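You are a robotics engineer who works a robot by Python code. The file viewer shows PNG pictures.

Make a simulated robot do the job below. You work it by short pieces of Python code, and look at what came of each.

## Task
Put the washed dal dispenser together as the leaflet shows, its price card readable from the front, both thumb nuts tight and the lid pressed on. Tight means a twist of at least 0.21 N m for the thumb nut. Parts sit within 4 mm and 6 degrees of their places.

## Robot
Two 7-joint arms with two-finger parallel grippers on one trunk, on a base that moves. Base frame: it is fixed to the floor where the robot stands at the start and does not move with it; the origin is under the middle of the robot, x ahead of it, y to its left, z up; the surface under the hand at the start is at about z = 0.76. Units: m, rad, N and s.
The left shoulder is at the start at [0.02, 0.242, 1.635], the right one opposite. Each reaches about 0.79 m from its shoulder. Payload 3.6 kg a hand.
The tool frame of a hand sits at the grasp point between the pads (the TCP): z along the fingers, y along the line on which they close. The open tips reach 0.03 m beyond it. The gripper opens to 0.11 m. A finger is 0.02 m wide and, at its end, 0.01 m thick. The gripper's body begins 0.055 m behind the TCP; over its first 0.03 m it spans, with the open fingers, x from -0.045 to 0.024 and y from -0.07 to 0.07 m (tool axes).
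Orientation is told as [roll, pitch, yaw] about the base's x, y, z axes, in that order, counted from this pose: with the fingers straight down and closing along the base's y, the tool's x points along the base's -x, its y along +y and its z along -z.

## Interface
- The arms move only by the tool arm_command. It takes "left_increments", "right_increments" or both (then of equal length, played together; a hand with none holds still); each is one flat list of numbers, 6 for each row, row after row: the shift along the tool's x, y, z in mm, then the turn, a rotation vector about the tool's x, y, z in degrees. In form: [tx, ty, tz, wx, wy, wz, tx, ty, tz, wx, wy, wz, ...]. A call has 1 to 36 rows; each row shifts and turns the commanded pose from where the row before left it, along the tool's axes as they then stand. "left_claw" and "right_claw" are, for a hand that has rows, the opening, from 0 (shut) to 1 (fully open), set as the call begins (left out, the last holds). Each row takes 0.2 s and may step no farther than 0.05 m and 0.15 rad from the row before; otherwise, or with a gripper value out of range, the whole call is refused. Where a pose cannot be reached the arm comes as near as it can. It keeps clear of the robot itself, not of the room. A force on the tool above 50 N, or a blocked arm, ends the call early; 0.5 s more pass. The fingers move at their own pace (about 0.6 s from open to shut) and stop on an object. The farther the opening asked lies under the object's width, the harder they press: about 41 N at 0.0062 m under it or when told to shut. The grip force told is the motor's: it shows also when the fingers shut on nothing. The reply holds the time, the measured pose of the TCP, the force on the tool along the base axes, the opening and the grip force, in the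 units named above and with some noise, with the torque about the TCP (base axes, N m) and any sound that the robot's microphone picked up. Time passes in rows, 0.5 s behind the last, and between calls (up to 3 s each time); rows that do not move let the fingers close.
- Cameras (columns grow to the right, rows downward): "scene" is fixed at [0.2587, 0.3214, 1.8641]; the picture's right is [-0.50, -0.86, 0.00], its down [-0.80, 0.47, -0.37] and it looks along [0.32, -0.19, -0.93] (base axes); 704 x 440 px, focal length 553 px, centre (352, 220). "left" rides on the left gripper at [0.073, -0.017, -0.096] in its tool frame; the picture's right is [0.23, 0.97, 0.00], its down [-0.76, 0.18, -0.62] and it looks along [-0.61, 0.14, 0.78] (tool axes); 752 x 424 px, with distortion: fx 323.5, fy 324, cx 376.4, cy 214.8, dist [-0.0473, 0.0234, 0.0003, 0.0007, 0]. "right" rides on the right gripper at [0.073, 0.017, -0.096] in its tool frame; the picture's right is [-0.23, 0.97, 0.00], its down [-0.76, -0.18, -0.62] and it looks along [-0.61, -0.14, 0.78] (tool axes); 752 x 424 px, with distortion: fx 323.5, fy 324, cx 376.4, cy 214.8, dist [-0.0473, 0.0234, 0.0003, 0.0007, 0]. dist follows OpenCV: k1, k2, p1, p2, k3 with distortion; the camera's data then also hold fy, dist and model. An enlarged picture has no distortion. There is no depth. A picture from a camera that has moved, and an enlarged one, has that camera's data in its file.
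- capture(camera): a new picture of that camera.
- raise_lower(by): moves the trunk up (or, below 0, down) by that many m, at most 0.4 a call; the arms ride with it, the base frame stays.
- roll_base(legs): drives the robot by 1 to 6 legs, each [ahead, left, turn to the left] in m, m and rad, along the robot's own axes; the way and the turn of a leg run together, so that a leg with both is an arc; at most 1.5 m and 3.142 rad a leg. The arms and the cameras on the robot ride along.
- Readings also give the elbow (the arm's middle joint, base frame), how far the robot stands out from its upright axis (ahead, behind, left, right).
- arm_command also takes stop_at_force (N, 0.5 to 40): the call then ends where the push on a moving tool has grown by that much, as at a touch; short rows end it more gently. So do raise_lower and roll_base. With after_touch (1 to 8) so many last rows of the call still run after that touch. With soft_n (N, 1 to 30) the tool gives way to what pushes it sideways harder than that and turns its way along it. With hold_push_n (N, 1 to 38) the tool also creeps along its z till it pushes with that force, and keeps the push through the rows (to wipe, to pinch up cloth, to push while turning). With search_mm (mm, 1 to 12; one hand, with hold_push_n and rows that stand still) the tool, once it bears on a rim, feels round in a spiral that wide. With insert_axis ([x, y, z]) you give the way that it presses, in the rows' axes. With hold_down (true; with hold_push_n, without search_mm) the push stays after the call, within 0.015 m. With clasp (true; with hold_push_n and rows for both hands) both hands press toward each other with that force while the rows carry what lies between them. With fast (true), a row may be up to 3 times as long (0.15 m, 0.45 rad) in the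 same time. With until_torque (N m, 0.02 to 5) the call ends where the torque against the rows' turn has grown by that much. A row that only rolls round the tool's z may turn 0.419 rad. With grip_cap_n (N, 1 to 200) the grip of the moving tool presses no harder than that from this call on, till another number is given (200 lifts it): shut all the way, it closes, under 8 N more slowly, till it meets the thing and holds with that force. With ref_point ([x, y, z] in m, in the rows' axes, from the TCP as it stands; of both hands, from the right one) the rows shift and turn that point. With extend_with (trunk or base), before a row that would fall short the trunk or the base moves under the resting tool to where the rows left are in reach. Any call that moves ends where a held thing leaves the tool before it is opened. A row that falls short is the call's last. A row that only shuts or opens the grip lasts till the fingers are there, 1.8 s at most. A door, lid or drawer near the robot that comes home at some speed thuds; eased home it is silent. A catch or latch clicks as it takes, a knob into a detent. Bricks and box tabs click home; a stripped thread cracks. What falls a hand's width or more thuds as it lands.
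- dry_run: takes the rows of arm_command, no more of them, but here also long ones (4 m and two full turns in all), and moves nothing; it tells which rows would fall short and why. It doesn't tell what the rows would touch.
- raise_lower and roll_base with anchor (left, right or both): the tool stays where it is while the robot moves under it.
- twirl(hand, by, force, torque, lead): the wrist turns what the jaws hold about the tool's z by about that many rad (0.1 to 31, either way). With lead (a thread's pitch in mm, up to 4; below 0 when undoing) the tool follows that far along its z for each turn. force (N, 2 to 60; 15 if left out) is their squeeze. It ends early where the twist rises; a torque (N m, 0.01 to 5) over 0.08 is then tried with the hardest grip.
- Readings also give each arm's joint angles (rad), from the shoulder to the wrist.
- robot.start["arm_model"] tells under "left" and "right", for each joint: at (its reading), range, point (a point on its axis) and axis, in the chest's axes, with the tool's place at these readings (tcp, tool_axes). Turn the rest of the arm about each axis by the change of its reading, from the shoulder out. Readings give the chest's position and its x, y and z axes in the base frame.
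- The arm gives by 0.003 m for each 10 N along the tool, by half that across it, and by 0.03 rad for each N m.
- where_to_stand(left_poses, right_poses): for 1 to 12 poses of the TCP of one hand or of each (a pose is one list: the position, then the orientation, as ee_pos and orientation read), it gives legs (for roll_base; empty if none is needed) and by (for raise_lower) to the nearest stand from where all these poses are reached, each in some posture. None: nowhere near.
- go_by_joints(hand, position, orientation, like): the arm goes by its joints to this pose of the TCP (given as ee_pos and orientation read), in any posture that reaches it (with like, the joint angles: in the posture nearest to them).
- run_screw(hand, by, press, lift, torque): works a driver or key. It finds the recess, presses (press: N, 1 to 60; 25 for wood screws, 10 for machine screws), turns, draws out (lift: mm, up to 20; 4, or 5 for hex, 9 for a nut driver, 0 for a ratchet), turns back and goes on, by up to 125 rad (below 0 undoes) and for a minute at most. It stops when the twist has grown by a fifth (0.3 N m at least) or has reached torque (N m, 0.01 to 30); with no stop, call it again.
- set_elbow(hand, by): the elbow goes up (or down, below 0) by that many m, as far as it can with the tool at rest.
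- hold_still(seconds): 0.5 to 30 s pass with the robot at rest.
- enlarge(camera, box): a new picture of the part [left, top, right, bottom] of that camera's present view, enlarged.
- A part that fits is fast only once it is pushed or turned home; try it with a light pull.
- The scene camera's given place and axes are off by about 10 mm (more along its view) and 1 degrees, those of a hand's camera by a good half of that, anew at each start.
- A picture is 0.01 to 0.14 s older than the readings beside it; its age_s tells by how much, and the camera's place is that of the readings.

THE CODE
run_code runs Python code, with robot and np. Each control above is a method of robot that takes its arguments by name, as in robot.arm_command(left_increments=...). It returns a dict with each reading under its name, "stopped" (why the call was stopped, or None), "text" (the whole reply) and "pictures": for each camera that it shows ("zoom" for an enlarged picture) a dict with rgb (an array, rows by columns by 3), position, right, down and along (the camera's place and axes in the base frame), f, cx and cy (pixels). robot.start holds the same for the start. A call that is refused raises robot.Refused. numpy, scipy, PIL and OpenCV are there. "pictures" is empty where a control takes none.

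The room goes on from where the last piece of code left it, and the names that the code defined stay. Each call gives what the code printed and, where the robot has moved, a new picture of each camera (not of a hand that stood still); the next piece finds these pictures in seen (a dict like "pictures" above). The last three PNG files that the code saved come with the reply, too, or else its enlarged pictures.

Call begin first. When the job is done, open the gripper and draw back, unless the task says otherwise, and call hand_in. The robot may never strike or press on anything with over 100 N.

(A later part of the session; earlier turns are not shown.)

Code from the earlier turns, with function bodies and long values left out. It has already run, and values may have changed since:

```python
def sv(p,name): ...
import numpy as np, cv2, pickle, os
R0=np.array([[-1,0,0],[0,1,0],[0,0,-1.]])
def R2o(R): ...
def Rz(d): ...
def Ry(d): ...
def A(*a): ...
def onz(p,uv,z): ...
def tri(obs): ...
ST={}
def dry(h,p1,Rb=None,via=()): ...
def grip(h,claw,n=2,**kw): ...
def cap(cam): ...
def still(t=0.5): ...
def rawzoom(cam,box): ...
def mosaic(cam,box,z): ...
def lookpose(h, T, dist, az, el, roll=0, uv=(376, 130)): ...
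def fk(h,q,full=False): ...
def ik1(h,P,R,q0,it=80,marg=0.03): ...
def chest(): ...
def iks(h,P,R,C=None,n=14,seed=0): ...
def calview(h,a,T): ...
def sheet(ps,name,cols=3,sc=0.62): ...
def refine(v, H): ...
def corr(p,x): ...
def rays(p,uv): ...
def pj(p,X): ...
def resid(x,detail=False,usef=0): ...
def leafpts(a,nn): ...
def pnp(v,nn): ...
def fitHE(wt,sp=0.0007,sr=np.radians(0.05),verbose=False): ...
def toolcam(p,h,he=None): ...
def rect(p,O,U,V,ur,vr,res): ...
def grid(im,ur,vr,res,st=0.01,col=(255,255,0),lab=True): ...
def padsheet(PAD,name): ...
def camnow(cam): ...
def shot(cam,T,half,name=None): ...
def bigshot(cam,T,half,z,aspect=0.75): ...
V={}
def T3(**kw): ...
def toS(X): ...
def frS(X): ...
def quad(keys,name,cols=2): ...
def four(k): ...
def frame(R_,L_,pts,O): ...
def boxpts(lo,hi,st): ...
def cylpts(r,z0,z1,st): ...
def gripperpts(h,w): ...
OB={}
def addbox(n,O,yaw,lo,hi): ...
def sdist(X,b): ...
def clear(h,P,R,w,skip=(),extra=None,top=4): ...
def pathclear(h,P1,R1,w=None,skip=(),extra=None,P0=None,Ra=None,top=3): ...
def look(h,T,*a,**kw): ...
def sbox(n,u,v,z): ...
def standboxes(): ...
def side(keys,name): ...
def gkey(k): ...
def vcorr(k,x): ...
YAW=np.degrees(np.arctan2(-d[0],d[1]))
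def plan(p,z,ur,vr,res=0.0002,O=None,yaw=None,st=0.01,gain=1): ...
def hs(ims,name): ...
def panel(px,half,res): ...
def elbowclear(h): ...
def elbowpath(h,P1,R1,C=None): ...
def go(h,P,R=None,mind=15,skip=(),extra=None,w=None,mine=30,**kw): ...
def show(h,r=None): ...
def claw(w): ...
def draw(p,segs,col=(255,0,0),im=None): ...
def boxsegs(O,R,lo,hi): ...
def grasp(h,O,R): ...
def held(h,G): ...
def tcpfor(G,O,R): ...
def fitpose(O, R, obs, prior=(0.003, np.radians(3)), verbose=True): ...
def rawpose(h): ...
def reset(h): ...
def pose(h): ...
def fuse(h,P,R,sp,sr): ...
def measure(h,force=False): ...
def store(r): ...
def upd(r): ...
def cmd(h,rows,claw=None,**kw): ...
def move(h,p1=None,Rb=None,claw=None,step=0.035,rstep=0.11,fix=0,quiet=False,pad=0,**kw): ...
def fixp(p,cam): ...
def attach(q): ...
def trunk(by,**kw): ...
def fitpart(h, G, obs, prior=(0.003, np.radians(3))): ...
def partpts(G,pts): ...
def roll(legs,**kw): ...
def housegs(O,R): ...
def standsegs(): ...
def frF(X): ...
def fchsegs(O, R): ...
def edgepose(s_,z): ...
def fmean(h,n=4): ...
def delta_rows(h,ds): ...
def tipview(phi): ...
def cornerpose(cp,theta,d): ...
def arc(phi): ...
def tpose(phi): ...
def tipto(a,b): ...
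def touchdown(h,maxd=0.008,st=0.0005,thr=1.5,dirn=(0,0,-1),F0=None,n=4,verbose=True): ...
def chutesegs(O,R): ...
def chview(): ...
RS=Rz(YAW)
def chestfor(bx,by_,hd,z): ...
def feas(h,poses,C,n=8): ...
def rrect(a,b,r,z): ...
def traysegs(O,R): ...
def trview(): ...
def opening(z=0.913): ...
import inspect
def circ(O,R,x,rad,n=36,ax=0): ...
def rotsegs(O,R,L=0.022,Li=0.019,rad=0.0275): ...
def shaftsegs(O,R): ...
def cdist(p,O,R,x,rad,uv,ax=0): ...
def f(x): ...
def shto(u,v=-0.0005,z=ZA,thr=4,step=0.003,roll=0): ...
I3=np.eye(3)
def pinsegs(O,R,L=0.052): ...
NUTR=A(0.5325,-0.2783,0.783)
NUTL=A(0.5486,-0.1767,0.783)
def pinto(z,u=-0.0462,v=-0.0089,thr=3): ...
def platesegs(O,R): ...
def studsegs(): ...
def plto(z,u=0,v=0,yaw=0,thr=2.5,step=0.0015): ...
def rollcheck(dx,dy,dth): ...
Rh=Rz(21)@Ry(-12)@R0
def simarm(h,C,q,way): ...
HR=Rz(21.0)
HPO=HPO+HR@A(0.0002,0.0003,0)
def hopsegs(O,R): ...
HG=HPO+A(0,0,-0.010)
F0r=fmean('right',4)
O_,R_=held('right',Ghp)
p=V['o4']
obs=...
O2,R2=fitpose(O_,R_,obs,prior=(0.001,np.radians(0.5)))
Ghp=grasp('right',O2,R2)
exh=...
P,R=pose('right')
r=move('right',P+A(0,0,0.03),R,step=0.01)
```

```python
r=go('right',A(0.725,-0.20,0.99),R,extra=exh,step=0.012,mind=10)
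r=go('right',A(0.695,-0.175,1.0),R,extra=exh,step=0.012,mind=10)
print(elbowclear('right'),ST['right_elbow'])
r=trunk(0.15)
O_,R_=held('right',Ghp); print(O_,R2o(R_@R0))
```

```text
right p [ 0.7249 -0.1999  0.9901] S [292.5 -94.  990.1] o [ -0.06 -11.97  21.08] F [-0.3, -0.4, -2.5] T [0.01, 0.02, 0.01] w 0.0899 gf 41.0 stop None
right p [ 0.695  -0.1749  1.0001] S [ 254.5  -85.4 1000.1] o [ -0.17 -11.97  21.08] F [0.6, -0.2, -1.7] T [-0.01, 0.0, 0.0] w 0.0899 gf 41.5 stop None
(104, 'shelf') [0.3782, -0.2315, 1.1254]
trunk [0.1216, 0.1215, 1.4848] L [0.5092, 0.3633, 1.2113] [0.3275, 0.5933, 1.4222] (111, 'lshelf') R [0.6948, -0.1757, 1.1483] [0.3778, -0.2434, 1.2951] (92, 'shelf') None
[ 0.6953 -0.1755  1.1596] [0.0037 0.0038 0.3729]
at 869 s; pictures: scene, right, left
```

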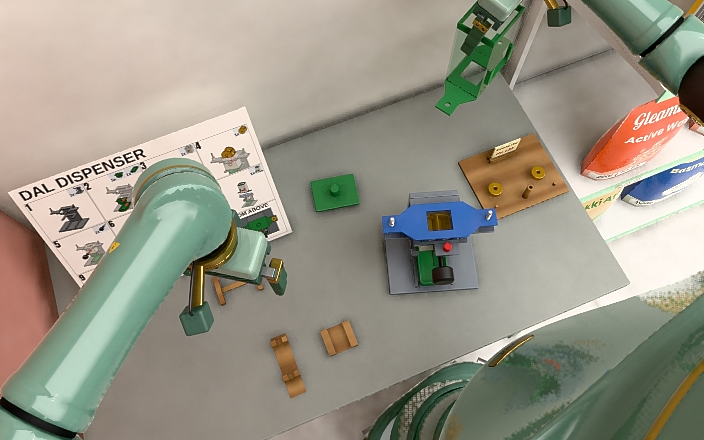

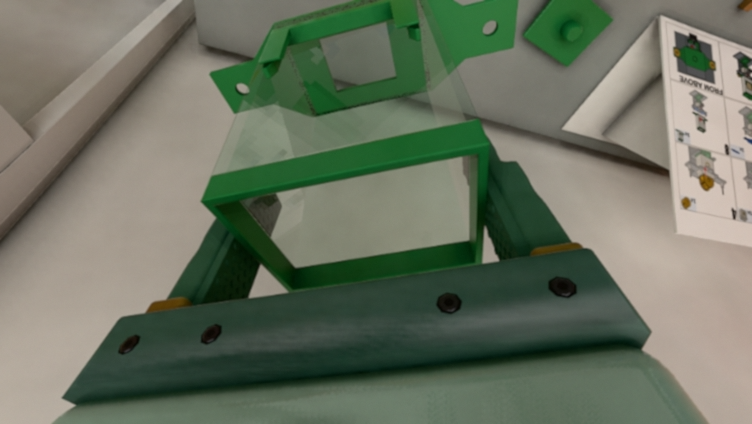

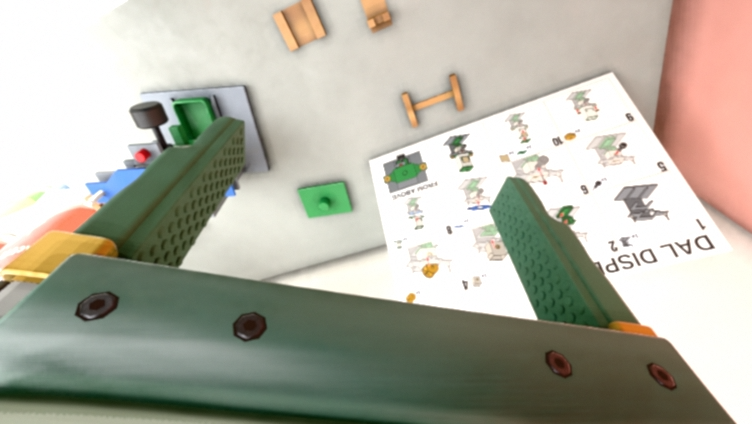

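```python
Pt,Rt=tcpfor(Ghp,A(0.60,-0.07,1.14),Rz(-3))
r=go('right',Pt,Rt,extra=exh,step=0.015,rstep=0.05,mind=10)
Pt,Rt=tcpfor(Ghp,frS(A(0,0,1.13)),RS)
r=go('right',Pt,Rt,extra=exh,step=0.015,rstep=0.05,mind=10)
Pt,Rt=tcpfor(Ghp,frS(A(0,0,1.113)),RS)
r=move('right',Pt,Rt,step=0.004,stop_at_force=3)
still(0.5)
O_,R_=held('right',Ghp); print(toS(O_),np.degrees(R2o(R_@R0)),ST['right_elbow'])
V['o5']=shot('right',frS(A(0,0.0856,0.962)),0.04); V['o6']=shot('right',frS(A(0,-0.0856,0.962)),0.04)
V['o7']=shot('scene',frS(A(0,0.0856,0.962)),0.04)
hs([draw(V[k],studsegs(),col=(0,0,255),im=draw(V[k],hopsegs(O_,R_))) for k in ['o6','o5']],'a.png')
hs([V[k]['rgb'] for k in ['o6','o5']],'b.png')
hs([V['o7']['rgb']]+[draw(V[k],studsegs(),col=(0,0,255),im=draw(V[k],hopsegs(O_,R_))) for k in ['o7']],'c.png')
```

```text
right p [ 0.5994 -0.0691  1.1303] S [ 121.4  -34.3 1130.3] o [ -0.46 -12.43  -3.09] F [0.2, -0.3, -2.3] T [-0.03, 0.0, 0.01] w 0.0899 gf 40.8 stop None
right p [0.5062 0.0169 1.1186] S [  -0.7    0.1 1118.6] o [ -0.23 -12.26 -27.33] F [0.2, 0.1, -1.7] T [0.0, 0.03, 0.02] w 0.0899 gf 40.1 stop None
right p [0.5063 0.017  1.1019] S [  -0.6    0.2 1101.9] o [ -0.29 -12.26 -27.16] F [-0.9, 0.0, -1.5] T [0.0, -0.04, 0.05] w 0.0899 gf 40.9 stop None
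[-0.0001  0.0002  1.1132] [ -0.0042  -0.0223 -26.9389] [0.2745, -0.1596, 1.2002]
at 875 s; pictures: scene, right, a.png, b.png, c.png
```

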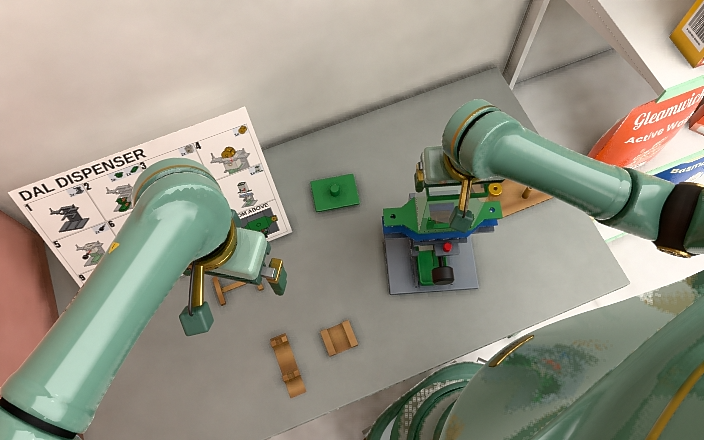

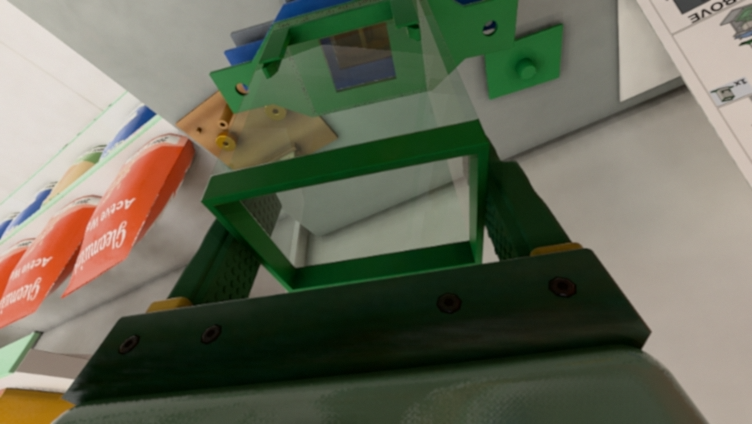

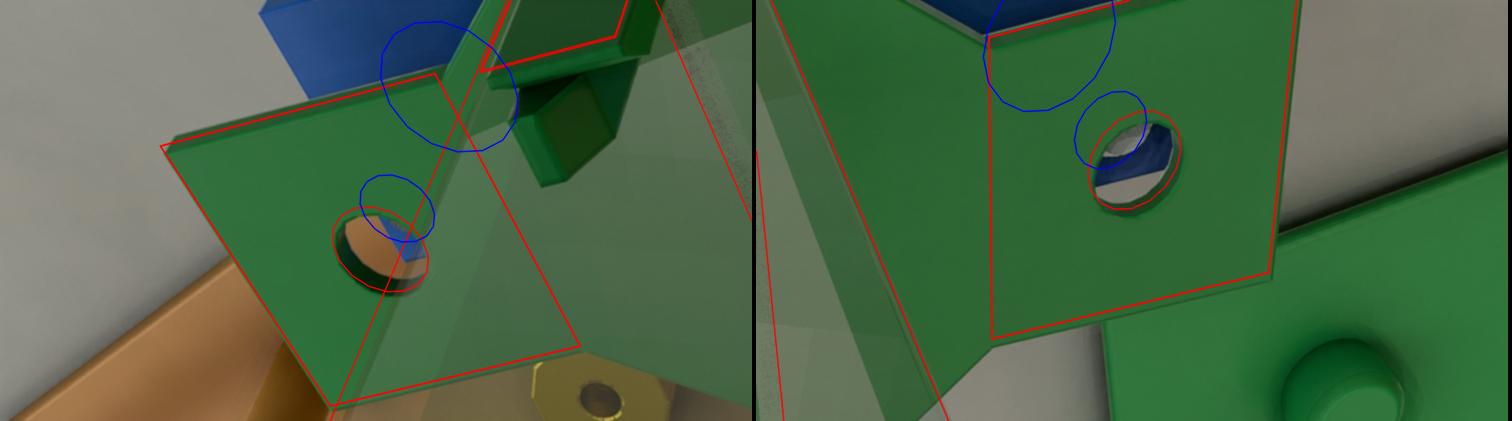

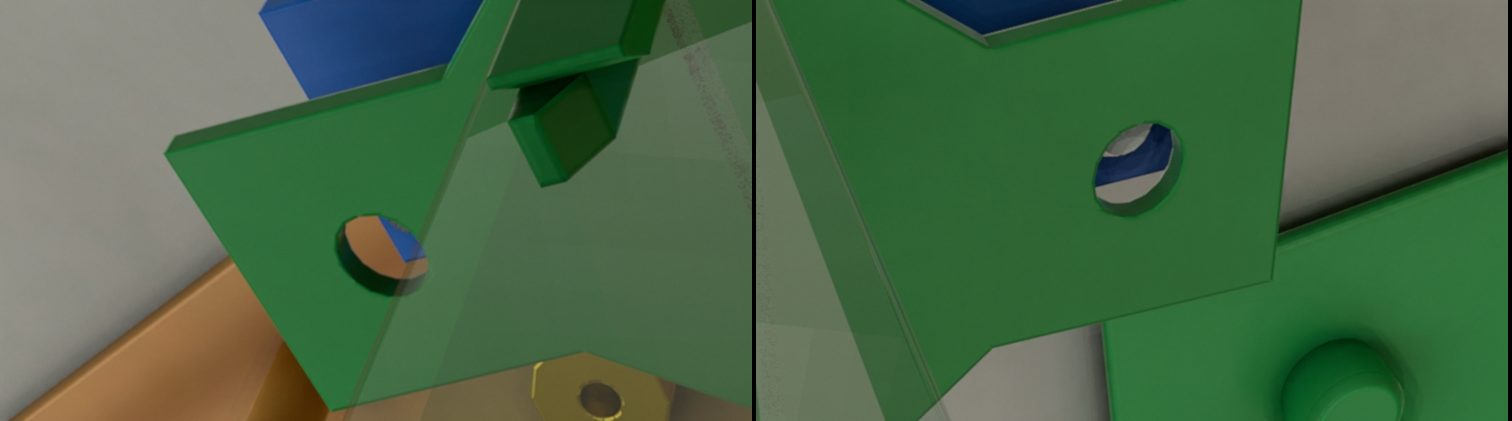

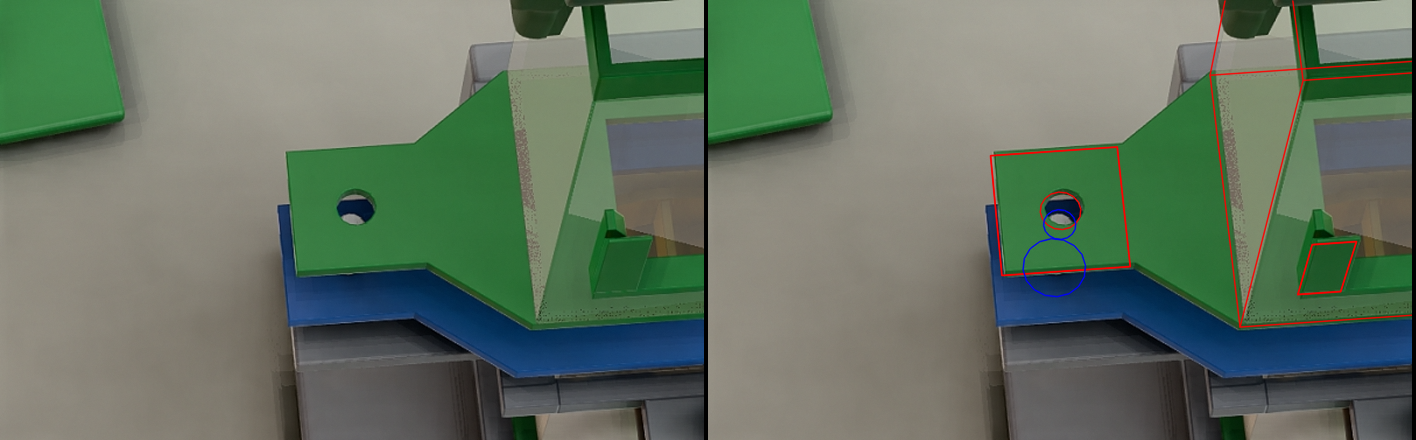

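```python
F0r=fmean('right',5)
def hpto(z,u=-0.0009,v=0,yaw=0,thr=2.5,step=0.0015):
    Pt,Rt=tcpfor(Ghp,frS(A(u,v,z)),RS@Rz(yaw))
    r=move('right',Pt,Rt,step=step,stop_at_force=thr,quiet=True)
    r2=cmd('right',[[0]*6]*4); F=np.array(r2['right_mean force'])-F0r
    print('top',(toS(held('right',Ghp)[0])*1000).round(1),'F',(F@RS).round(1),'T',(np.array(ST['right_torque'])@RS).round(2),r['stopped'])
    return r,F
for z in (1.110,1.1075,1.105,1.100,1.09):
    r,F=hpto(z)
    if r['stopped'] or F[2]>0.9: break
V['o5']=shot('right',frS(A(0,0.0856,0.95)),0.04); V['o6']=shot('right',frS(A(0,-0.0856,0.95)),0.04)
hs([V[k]['rgb'] for k in ['o6','o5']],'b.png')
```

```text
top [  -1.2   -0.  1110.1] F [ 0.2 -0.1 -0.3] T [0.04 0.01 0.01] None
top [  -0.9    0.1 1107.7] F [-0.   0.1  0.2] T [0.02 0.01 0.01] None
right p [0.506  0.0176 1.0967] S [  -1.2    0.6 1096.7] o [ -0.23 -12.32 -27.27] F [-0.3, 0.4, -1.8] T [0.0, 0.0, 0.04] w 0.0899 gf 41.0 stop stopped in row 2 (right hand): the force on the tool changed by as much as was asked; the commanded pose now lies on the row's line, as far along as the tool got
top [  -0.4   -0.  1108.2] F [0.1 0.6 0.2] T [ 0.07 -0.07  0.02] stopped in row 2 (right hand): the force on the tool changed by as much as was asked; the commanded pose now lies on the row's line, as far along as the tool got
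at 882 s; pictures: scene, right, b.png
```

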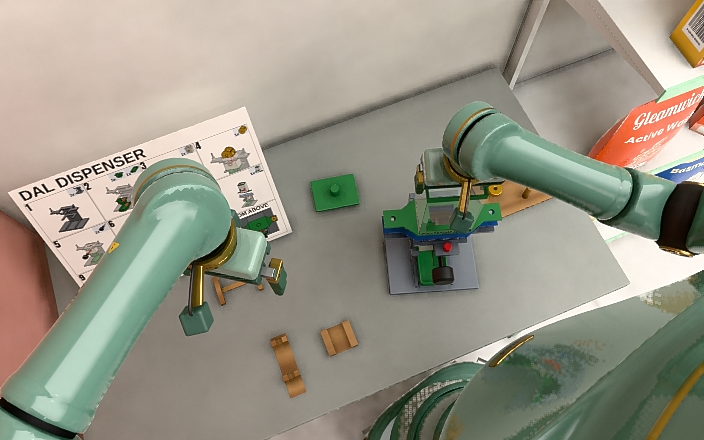

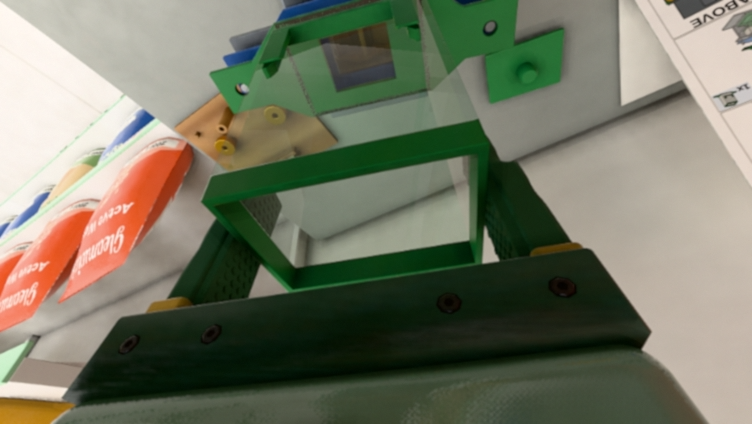

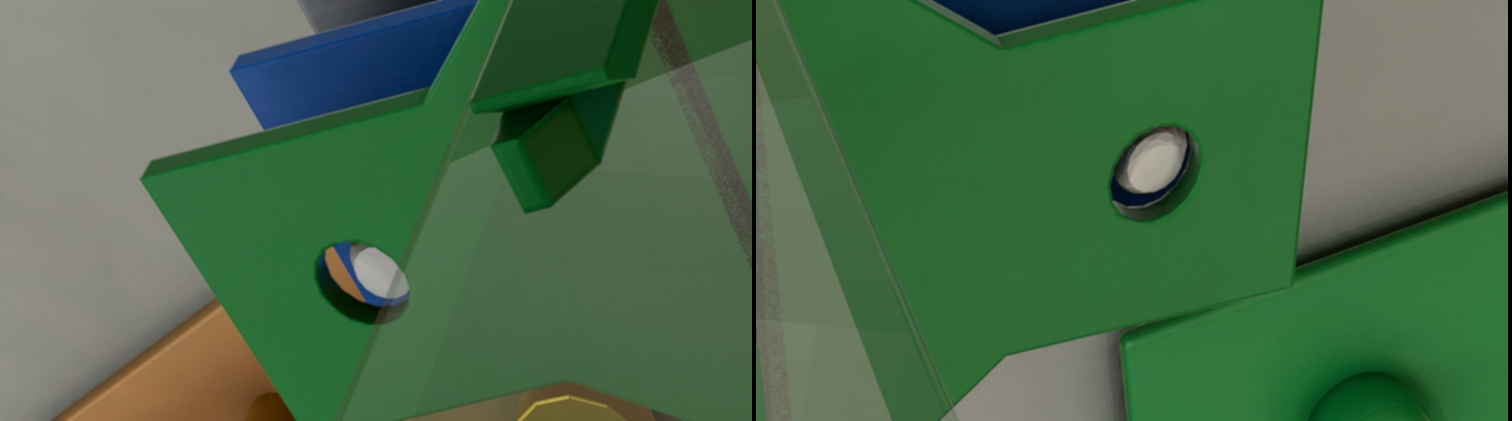

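```python
r=cmd('right',delta_rows('right',[A(0,0,0.0006),RS@A(0.0004,0.001,0)])+[[0]*6]*3)
O_,R_=held('right',Ghp); uu,vv,zz=toS(O_); print(uu,vv,zz)
V['o5']=shot('right',frS(A(0,0.0856,0.95)),0.04); V['o6']=shot('right',frS(A(0,-0.0856,0.95)),0.04)
hs([V[k]['rgb'] for k in ['o6','o5']],'a.png')
for z in (1.1065,1.104,1.100,1.09):
    r,F=hpto(z,uu,vv,step=0.001)
    if r['stopped'] or F[2]>0.9: break
V['o5']=shot('right',frS(A(0,0.0856,0.95)),0.04); V['o6']=shot('right',frS(A(0,-0.0856,0.95)),0.04)
hs([V[k]['rgb'] for k in ['o6','o5']],'b.png')
```

```text
0.0003319039689160723 0.0008827401630349602 1.10861613037551
right p [0.5068 0.0178 1.0965] S [  -0.6    1.2 1096.5] o [ -0.63 -11.86 -27.33] F [0.8, 0.2, -2.7] T [0.02, -0.03, -0.03] w 0.0899 gf 40.9 stop stopped in row 3 (right hand): the force on the tool changed by as much as was asked; the commanded pose now lies on the row's line, as far along as the tool got
top [   0.     1.2 1107.8] F [ 0.1  0.  -0.3] T [-0.04 -0.01  0.  ] stopped in row 3 (right hand): the force on the tool changed by as much as was asked; the commanded pose now lies on the row's line, as far along as the tool got
at 885 s; pictures: scene, a.png, b.png
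```

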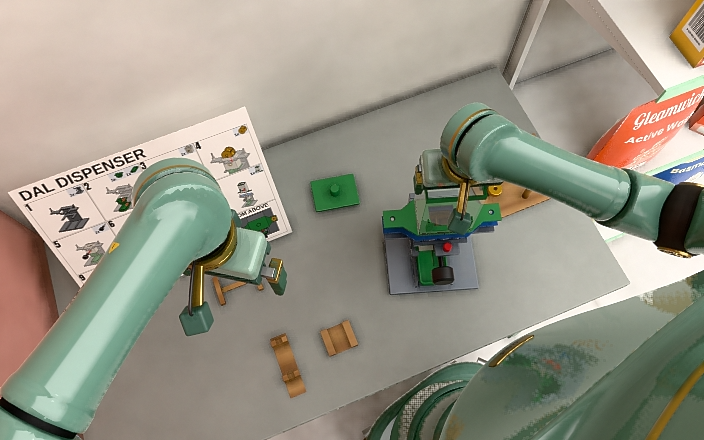

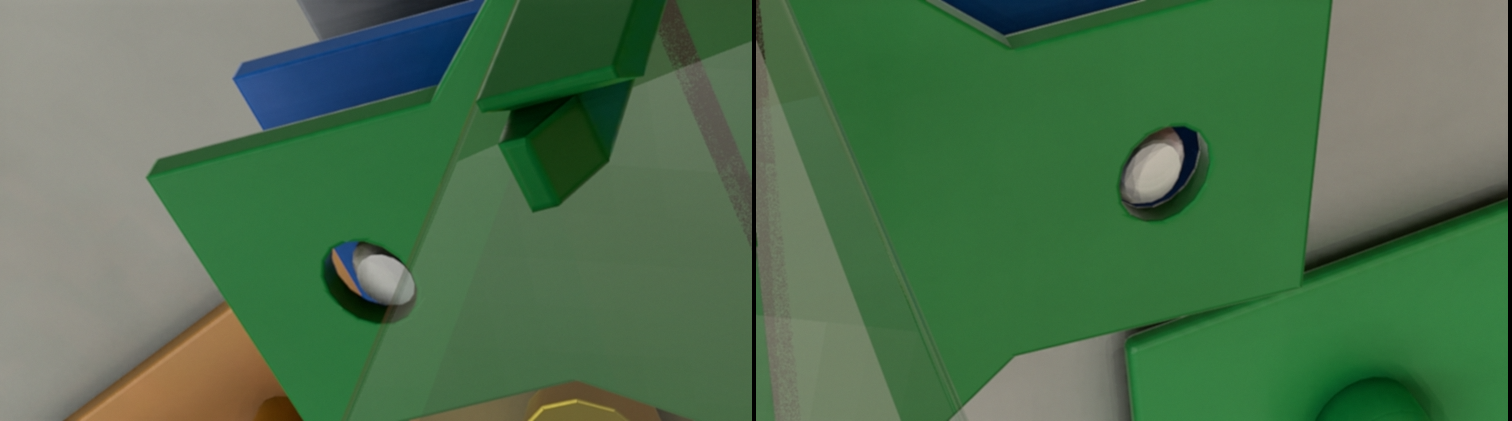

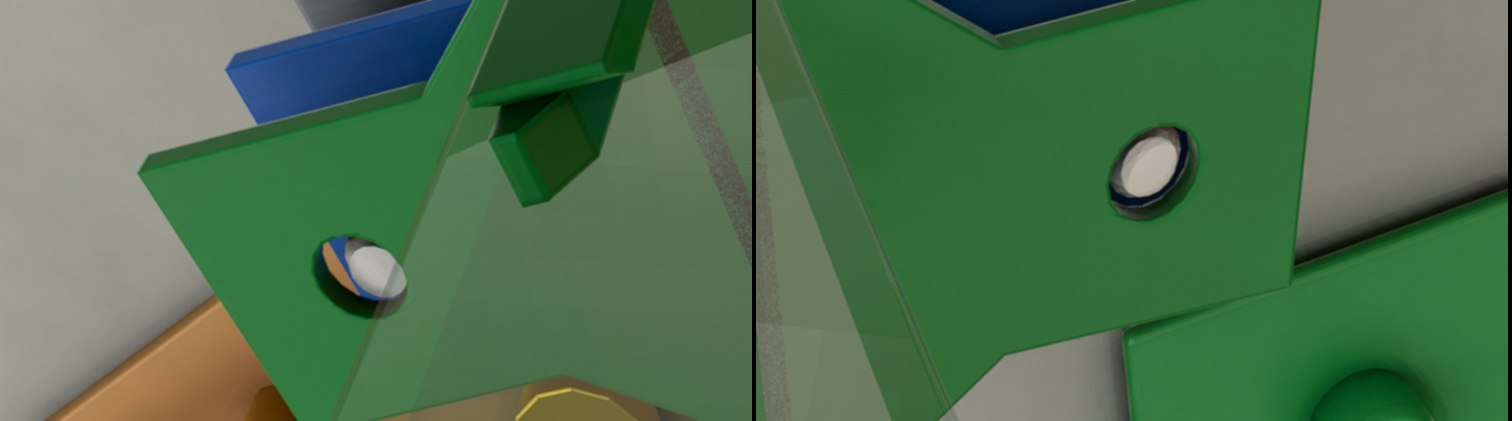

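```python
zt=toS(held('right',Ghp)[0])[2]-0.145
for k,hole,stud in [('o6',(361,277),(377,270)),('o5',(1153-756,173),(1149-756,167))]:
    a=toS(onz(V[k],hole,zt))*1000; b=toS(onz(V[k],stud,0.959))*1000; print(k,a.round(1),b.round(1),(b-a).round(1))
V['o7']=shot('scene',frS(A(0,0.0856,0.962)),0.02); V['o8']=shot('scene',frS(A(0,-0.0856,0.962)),0.02)
def crop(p,T,w=90,z=4):
    uv=pj(p,T[None])[0].astype(int); im=p['rgb'][max(uv[1]-w,0):uv[1]+w,max(uv[0]-w,0):uv[0]+w]
    import cv2; return cv2.resize(im,None,fx=z,fy=z,interpolation=cv2.INTER_CUBIC)
hs([crop(V['o7'],frS(A(0,0.0856,0.962)),50,7),crop(V['o8'],frS(A(0,-0.0856,0.962)),50,7)],'a.png')
hs([crop(V['o5'],frS(A(0,0.0856,0.962)),70,5),crop(V['o6'],frS(A(0,-0.0856,0.962)),70,5)],'b.png')
```

```text
o6 [ -0.5 -85.9 962.2] [  0.6 -85.5 959. ] [ 1.1  0.4 -3.2]
o5 [ -0.   85.6 962.2] [  0.6  86.1 959. ] [ 0.7  0.4 -3.2]
at 885 s; pictures: a.png, b.png
```

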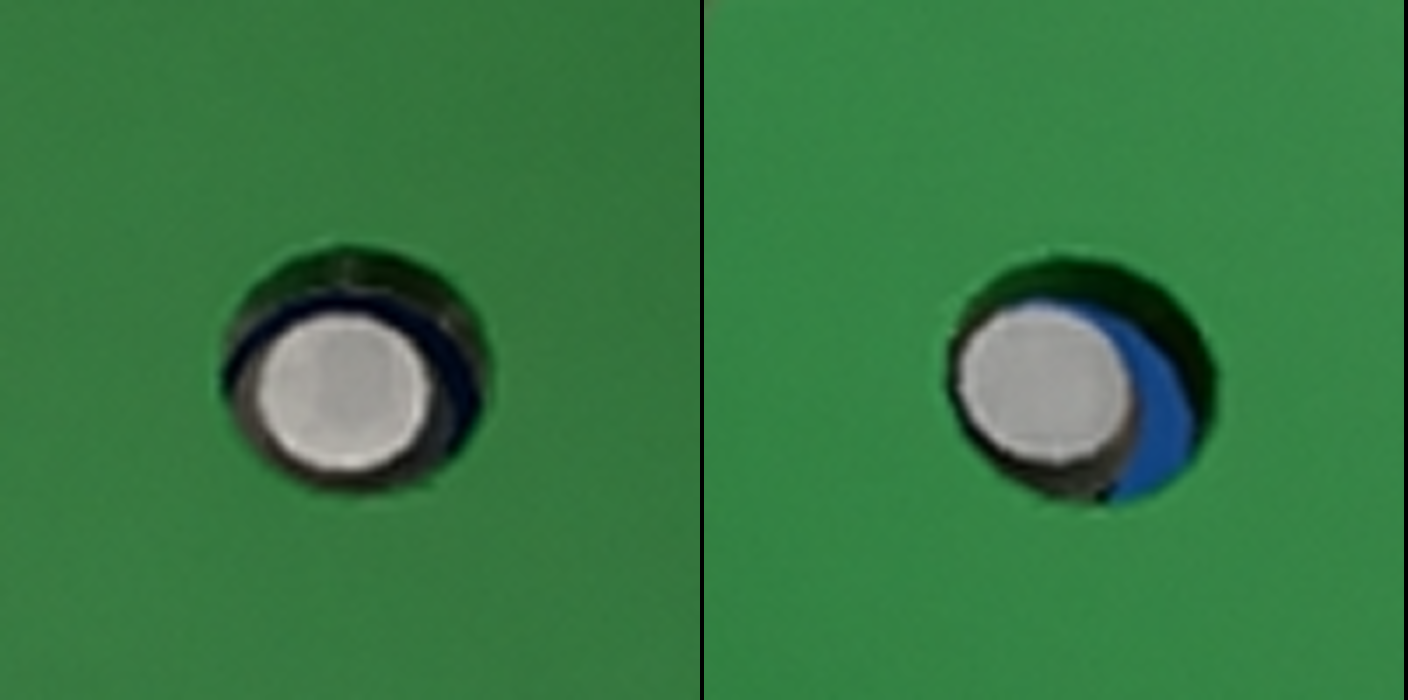

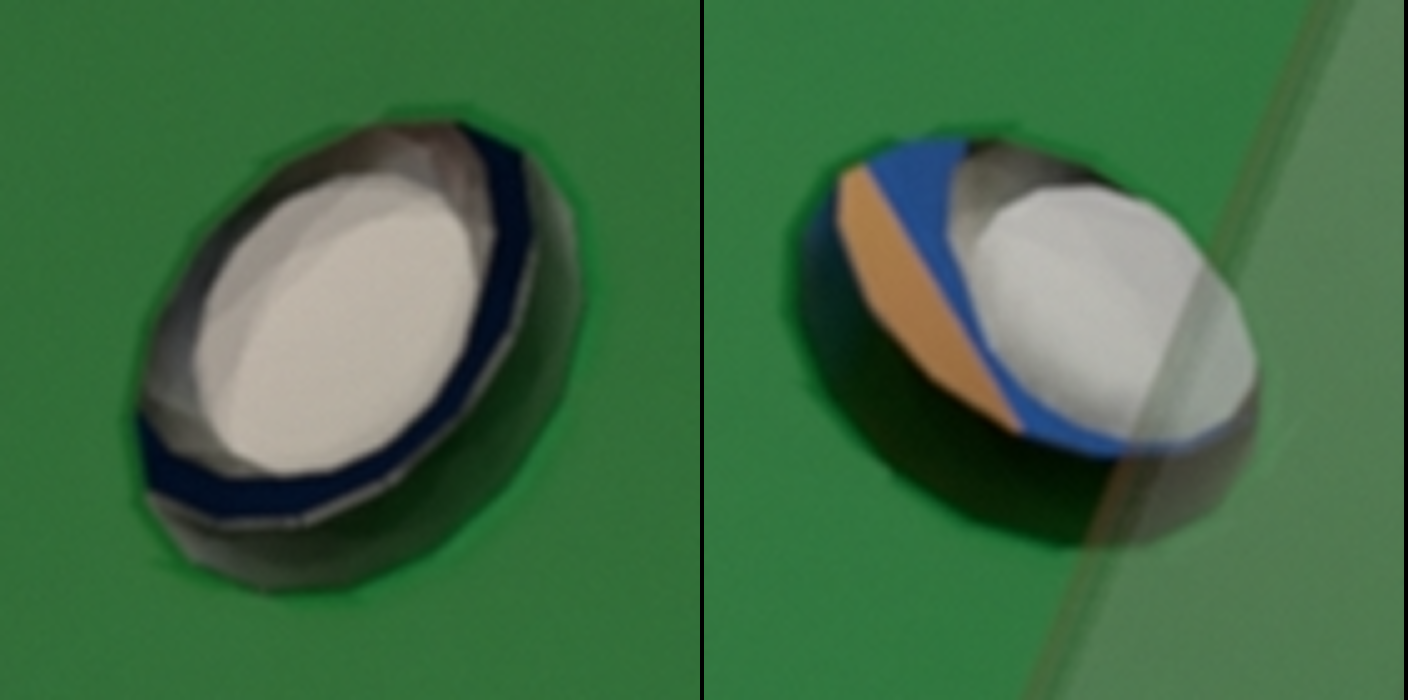

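```python
P,R=pose('right')
r=cmd('right',delta_rows('right',[A(0,0,0.0005),RS@A(0.001,0.0003,0)])+[[0,0,0]+list(R.T@A(0,0,0.2))]+[[0]*6]*3)
d,F=touchdown('right',maxd=0.007,st=0.0007,thr=2.0,F0=F0r)
V['o7']=shot('scene',frS(A(0,0.0856,0.962)),0.02); V['o8']=shot('scene',frS(A(0,-0.0856,0.962)),0.02)
hs([crop(V['o7'],frS(A(0,0.0856,0.962)),50,5),crop(V['o8'],frS(A(0,-0.0856,0.962)),50,5)],'a.png')
print(toS(held('right',Ghp)[0]))
```

```text
0.7:[ 0.4  0.2 -0. ] 1.4:[-0.  -0.3 -0.5] 2.1:[ 0.  -0.  -0.1] 2.8:[-0.7  0.7 -0.4] 3.5:[-1.3 -0.3 -0.3] 4.2:[-1.1  0.2  0. ] 4.9:[-0.8  0.9 -0.1] 5.6:[-1.  -0.3  0.2] 6.3:[-1.1  0.  -0.2] 7.0:[-1.   0.4  0. ]
right p [0.5073 0.0173 1.0896] S [   0.1    0.9 1089.6] o [ -0.23 -12.2  -27.04] F [-1.7, 1.6, -0.6] T [0.07, 0.1, 0.06] w 0.0899 gf 40.7 stop None
[0.0006 0.001  1.1009]
at 898 s; pictures: scene, right, a.png
```

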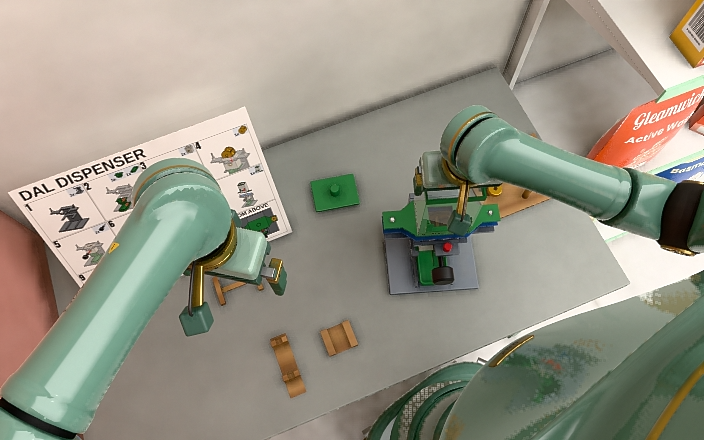

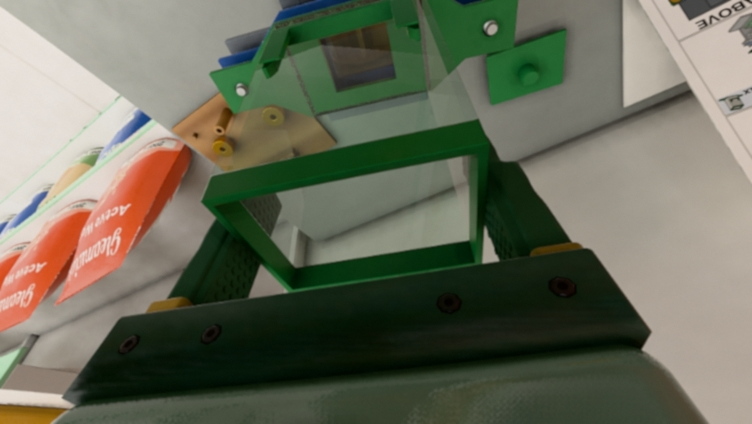

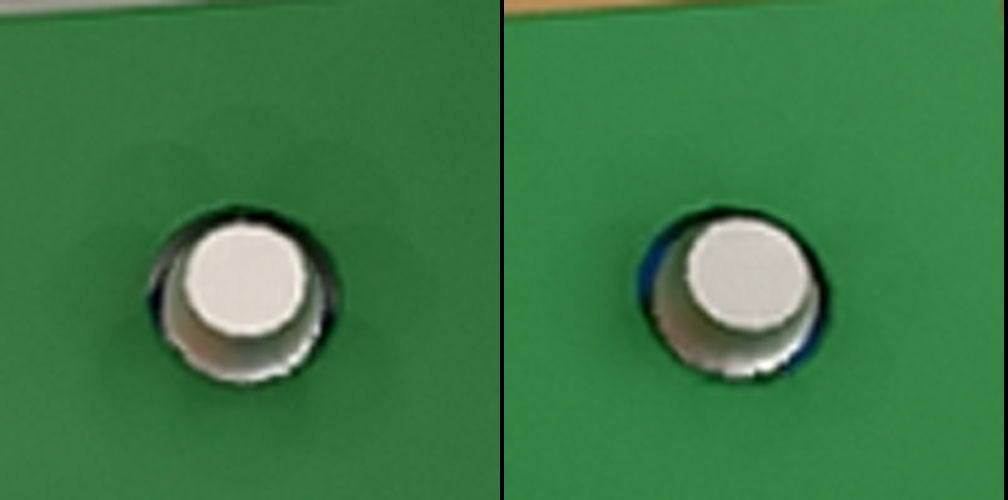

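```python
r=cmd('right',delta_rows('right',[RS@A(-0.0006,0,0)])+[[0]*6]*1)
d,F=touchdown('right',maxd=0.0144,st=0.0018,thr=2.5,F0=F0r,n=3)
if F[2]<2:
    d,F=touchdown('right',maxd=0.008,st=0.0006,thr=2.8,F0=F0r)
print(toS(held('right',Ghp)[0]))
V['o9']=shot('scene',frS(A(0,0,0.96)),0.13,'a.png')
```

```text
1.8:[-0.2 -0.  -0.3] 3.6:[ 0.2  0.3 -0.6] 5.4:[-0.  -0.4  0.1] 7.2:[ 0.   0.1 -0.6] 9.0:[-0.4  0.1 -0.3] 10.8:[ 0.   0.2 -0.2] 12.6:[-0.4 -0.1 -0.5] 14.4:[ 0.1  0.5 -0.2]
right p [0.5067 0.0179 1.075 ] S [  -0.7    1.2 1075. ] o [ -0.57 -12.32 -27.1 ] F [-0.7, -0.2, -1.6] T [-0.01, 0.05, 0.01] w 0.0899 gf 41.2 stop None
0.6:[-0.3  0.2  0. ] 1.2:[-0.1 -0.  -0.1] 1.8:[-0.1 -0.   0.2] 2.4:[-0.2  0.4  2.1] 3.0:[-0.1 -1.7  5.1]
right p [0.5066 0.0179 1.072 ] S [  -0.8    1.1 1072. ] o [ -0.23 -12.32 -27.33] F [-0.8, -2.0, 3.9] T [0.12, 0.02, 0.03] w 0.0899 gf 41.2 stop None
[-0.0003  0.0012  1.0833]
at 911 s; pictures: scene, right, a.png
```

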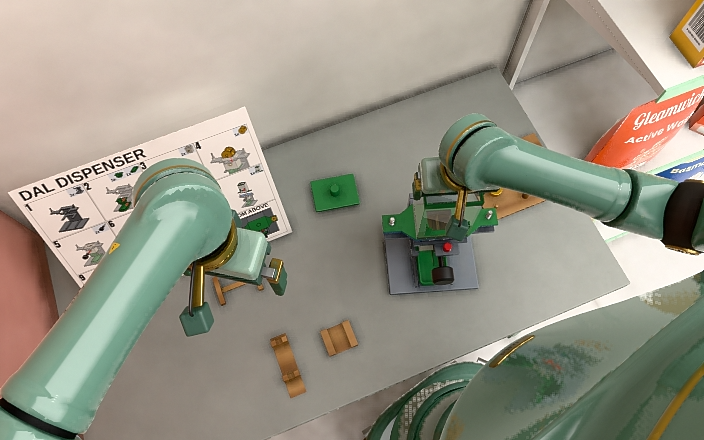

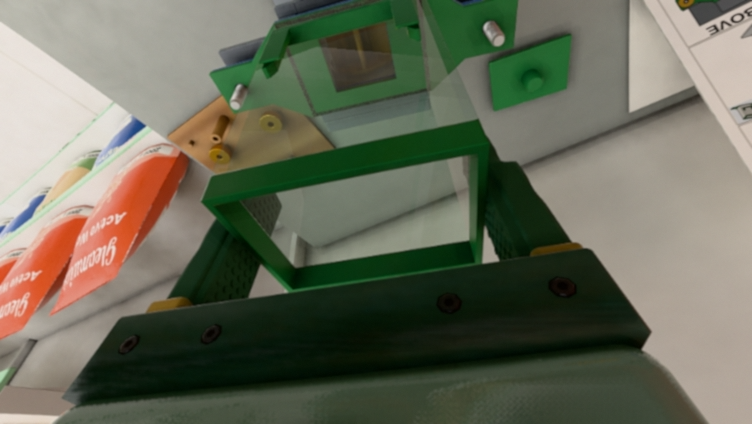

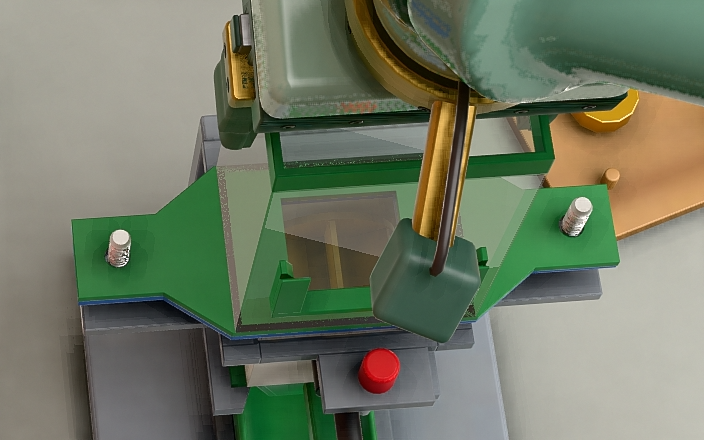

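```python
r=cmd('right',delta_rows('right',[A(0,0,0.0006)])+[[0]*6]*2)
r=grip('right',1.0,4)
P,R=pose('right')
r=move('right',P+A(0,0,0.06),R,step=0.008,stop_at_force=4)
sbox('s_hopper',(-34,34),(-45.5,45.5),(934,1084)); sbox('s_holder',(-42,-33),(-36.5,36.5),(975,1012)); sbox('s_flange',(-17,17),(-102,102),(930,938))
HTO=frS(A(0,0.0005,1.0835))
V['o10']=bigshot('right',frS(A(0,0,1.0)),0.13,2,aspect=0.7)
sv({'rgb':draw(V['o10'],hopsegs(HTO,RS))},'a.png')
for n in OB:
    if n.startswith('s_'): print(n,(OB[n][2]*1000).round(0),(OB[n][3]*1000).round(0))
```

```text
right p [0.5066 0.0177 1.0727] S [  -0.7    1.  1072.7] o [ -0.11 -12.2  -27.22] F [-1.0, -0.1, -0.1] T [0.0, -0.04, 0.0] w 0.1099 gf 0.0 stop None
   > right_mean force: [0.04, -0.09, 0.13]
right p [0.5069 0.0177 1.1326] S [  -0.4    1.1 1132.6] o [ -0.11 -12.15 -27.22] F [-0.8, 0.6, -0.9] T [-0.02, 0.02, 0.0] w 0.1099 gf 0.0 stop None
s_base [-84. -89. 760.] [ 73.  89. 770.]
s_wall [ 55. -46. 770.] [ 73.  46. 915.]
s_deck [-36. -48. 910.] [ 73.  48. 915.]
s_tab [-58. -30. 910.] [-35.  12. 915.]
s_ears [ -20. -100.  910.] [ 20. 100. 915.]
s_stud-1 [ -8. -93. 915.] [  8. -77. 959.]
s_fork-1 [-34. -46. 845.] [ 60. -28. 850.]
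s_rail-1 [-75. -37. 770.] [ 60. -31. 778.]
s_stud1 [ -8.  77. 915.] [  8.  93. 959.]
s_fork1 [-34.  28. 845.] [ 60.  46. 850.]
s_rail1 [-75.  31. 770.] [ 60.  37. 778.]
s_chute [-25. -38. 814.] [ 25.  38. 853.]
s_chandle [-55.  -8. 841.] [-25.   8. 853.]
s_tray [-73. -29. 769.] [ 56.  29. 792.]
s_housing [-31. -43. 855.] [ 28.  43. 930.]
s_knob [-100.  -20.  865.] [-72.  20. 907.]
s_neck [-72. -11. 875.] [-26.  11. 898.]
s_pin [-53. -16. 915.] [-39.  -2. 928.]
s_plate [-34. -46. 930.] [ 34.  46. 936.]
s_plate2 [ -17. -102.  930.] [ 17. 102. 936.]
s_hopper [-34. -46. 934.] [  34.   46. 1084.]
s_holder [-42. -36. 975.] [ -33.   36. 1012.]
s_flange [ -17. -102.  930.] [ 17. 102. 938.]
at 916 s; pictures: scene, right, a.png
```

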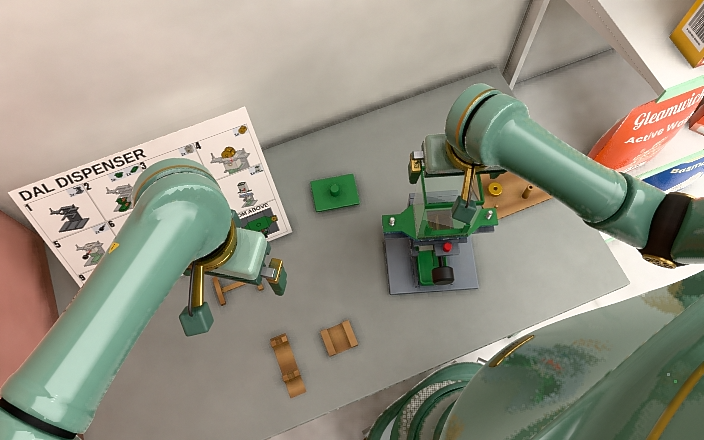

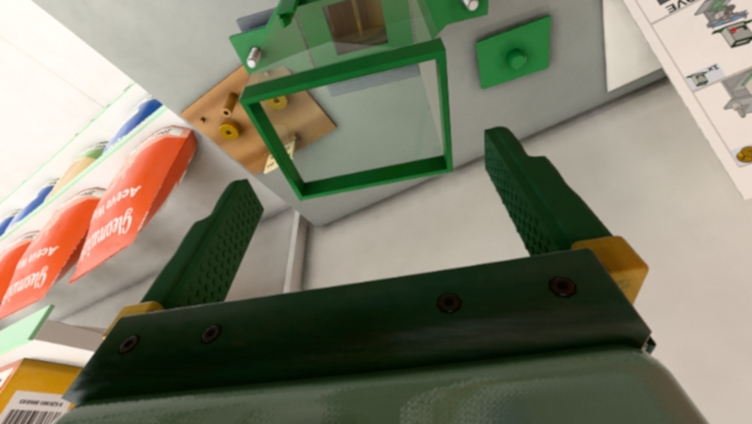

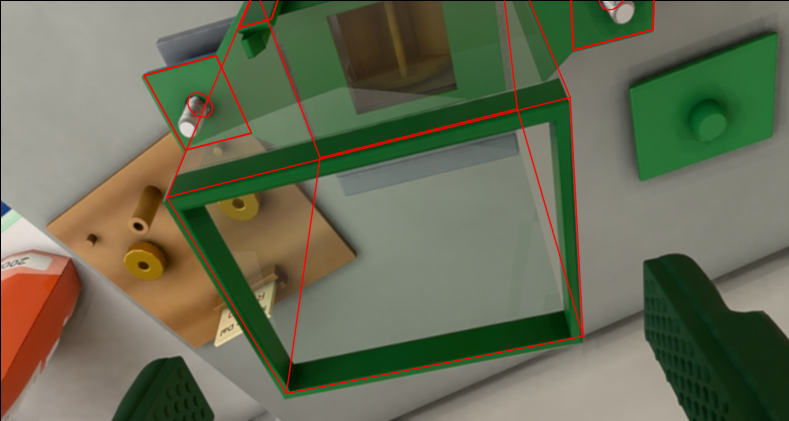

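```python
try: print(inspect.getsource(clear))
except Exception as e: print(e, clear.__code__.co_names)
def nutpose(sg,zc,psi,tilt,gp=A(0.0068,0,0.0268)):
    R=Rz(psi)@Ry(-tilt)@R0
    return frS(A(0,sg*0.0856,zc))-R@gp,R
for tilt in (35,45,55,65):
    out=[]
    for d in (-90,-75,-60,-45,0,45,60,75,90):
        P,R=nutpose(-1,0.944,YAW+90+d,tilt)
        c=clear('right',P,R,0.040,skip=('s_stud-1','s_flange','s_plate2','s_ears'))
        out.append((d,c[0] if c else None))
    print(tilt,out)
```

```text
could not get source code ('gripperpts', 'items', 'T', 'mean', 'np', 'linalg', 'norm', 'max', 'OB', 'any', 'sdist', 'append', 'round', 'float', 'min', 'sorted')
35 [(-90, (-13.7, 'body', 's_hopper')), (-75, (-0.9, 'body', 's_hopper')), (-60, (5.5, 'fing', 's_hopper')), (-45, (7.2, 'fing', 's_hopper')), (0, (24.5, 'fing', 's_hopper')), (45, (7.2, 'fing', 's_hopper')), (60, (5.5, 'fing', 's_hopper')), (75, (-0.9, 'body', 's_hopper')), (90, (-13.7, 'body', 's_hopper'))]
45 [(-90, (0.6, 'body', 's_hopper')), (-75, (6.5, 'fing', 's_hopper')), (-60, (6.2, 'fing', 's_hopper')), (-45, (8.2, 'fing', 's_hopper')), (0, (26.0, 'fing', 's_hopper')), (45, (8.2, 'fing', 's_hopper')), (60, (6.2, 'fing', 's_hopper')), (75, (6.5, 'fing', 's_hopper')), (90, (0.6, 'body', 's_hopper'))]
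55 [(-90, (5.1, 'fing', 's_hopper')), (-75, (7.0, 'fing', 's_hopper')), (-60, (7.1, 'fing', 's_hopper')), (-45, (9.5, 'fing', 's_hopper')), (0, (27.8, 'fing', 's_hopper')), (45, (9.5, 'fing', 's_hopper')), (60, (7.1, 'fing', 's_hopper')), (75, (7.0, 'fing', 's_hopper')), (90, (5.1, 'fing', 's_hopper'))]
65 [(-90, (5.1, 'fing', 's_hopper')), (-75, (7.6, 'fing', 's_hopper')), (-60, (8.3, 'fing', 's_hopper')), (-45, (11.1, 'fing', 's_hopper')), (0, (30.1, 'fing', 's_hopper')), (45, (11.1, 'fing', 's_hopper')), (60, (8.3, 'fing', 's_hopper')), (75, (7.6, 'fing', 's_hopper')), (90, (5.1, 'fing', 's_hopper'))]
at 916 s; pictures: none, as the robot has not moved
```

```python
def flats(p,verts,z):
    W=np.array([onz(p,uv,z) for uv in verts]); c=W.mean(0); d=W-c
    a=np.degrees(np.arctan2(d[:,1],d[:,0])); m=np.degrees(np.angle(np.exp(1j*np.radians(a*12)).mean()))/12
    return c,np.linalg.norm(d,axis=1).mean(),m
print(flats(V['b3'],[(644,163),(680,165),(706,188),(715,224),(706,259),(682,287),(647,299),(613,296),(588,271),(582,235),(592,199),(614,174)],0.783))
print(flats(V['b3'],[(213,279),(247,282),(274,306),(287,339),(281,370),(260,391),(228,396),(195,387),(170,364),(159,332),(163,302),(184,284)],0.783))
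print('board corners',[onz(V['b3'],uv,0.768).round(4) for uv in [(210,630),(806,512)]], T3(b2=(162,483),b3=(210,630)),T3(b2=(692,387),b3=(806,512)))
print('nut bottom',T3(p1=(640,194),b2=(562,137)))
print('peg',T3(b2=(587,62),b3=(684,36)),T3(b2=(71,182),b3=(70,210)))
print('card slot',T3(b2=(293,392),b3=(352,510)),T3(b2=(500,355),b3=(591,463)))
p=V['p1']
hs([draw(V[k],circ(NUTL,I3,0,0.0155,12,ax=2)+circ(NUTL,I3,-0.012,0.0155,12,ax=2)+circ(NUTR,I3,0,0.0155,12,ax=2)+circ(NUTR,I3,-0.012,0.0155,12,ax=2)) for k in ['p1','b2']],'a.png')
```

```text
(array([ 0.5482, -0.1765,  0.783 ]), np.float64(0.015016006700045414), np.float64(13.535595300288142))
(array([ 0.5323, -0.2772,  0.783 ]), np.float64(0.015129387861623341), np.float64(4.516483626338938))
board corners [array([ 0.618 , -0.3387,  0.768 ]), array([ 0.6474, -0.1548,  0.768 ])] (array([ 0.6194, -0.3405,  0.7658]), array([0.38, 0.38])) (array([ 0.6529, -0.1535,  0.7607]), array([0.18, 0.18]))
nut bottom (array([ 0.5347, -0.1745,  0.7728]), array([4.17, 4.17]))
peg (array([ 0.5163, -0.1587,  0.7739]), array([0.53, 0.53])) (array([ 0.4952, -0.2974,  0.7735]), array([0.42, 0.42]))
card slot (array([ 0.5959, -0.277 ,  0.767 ]), array([0.43, 0.43])) (array([ 0.6091, -0.2084,  0.7654]), array([0.74, 0.74]))
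at 916 s; pictures: a.png
```

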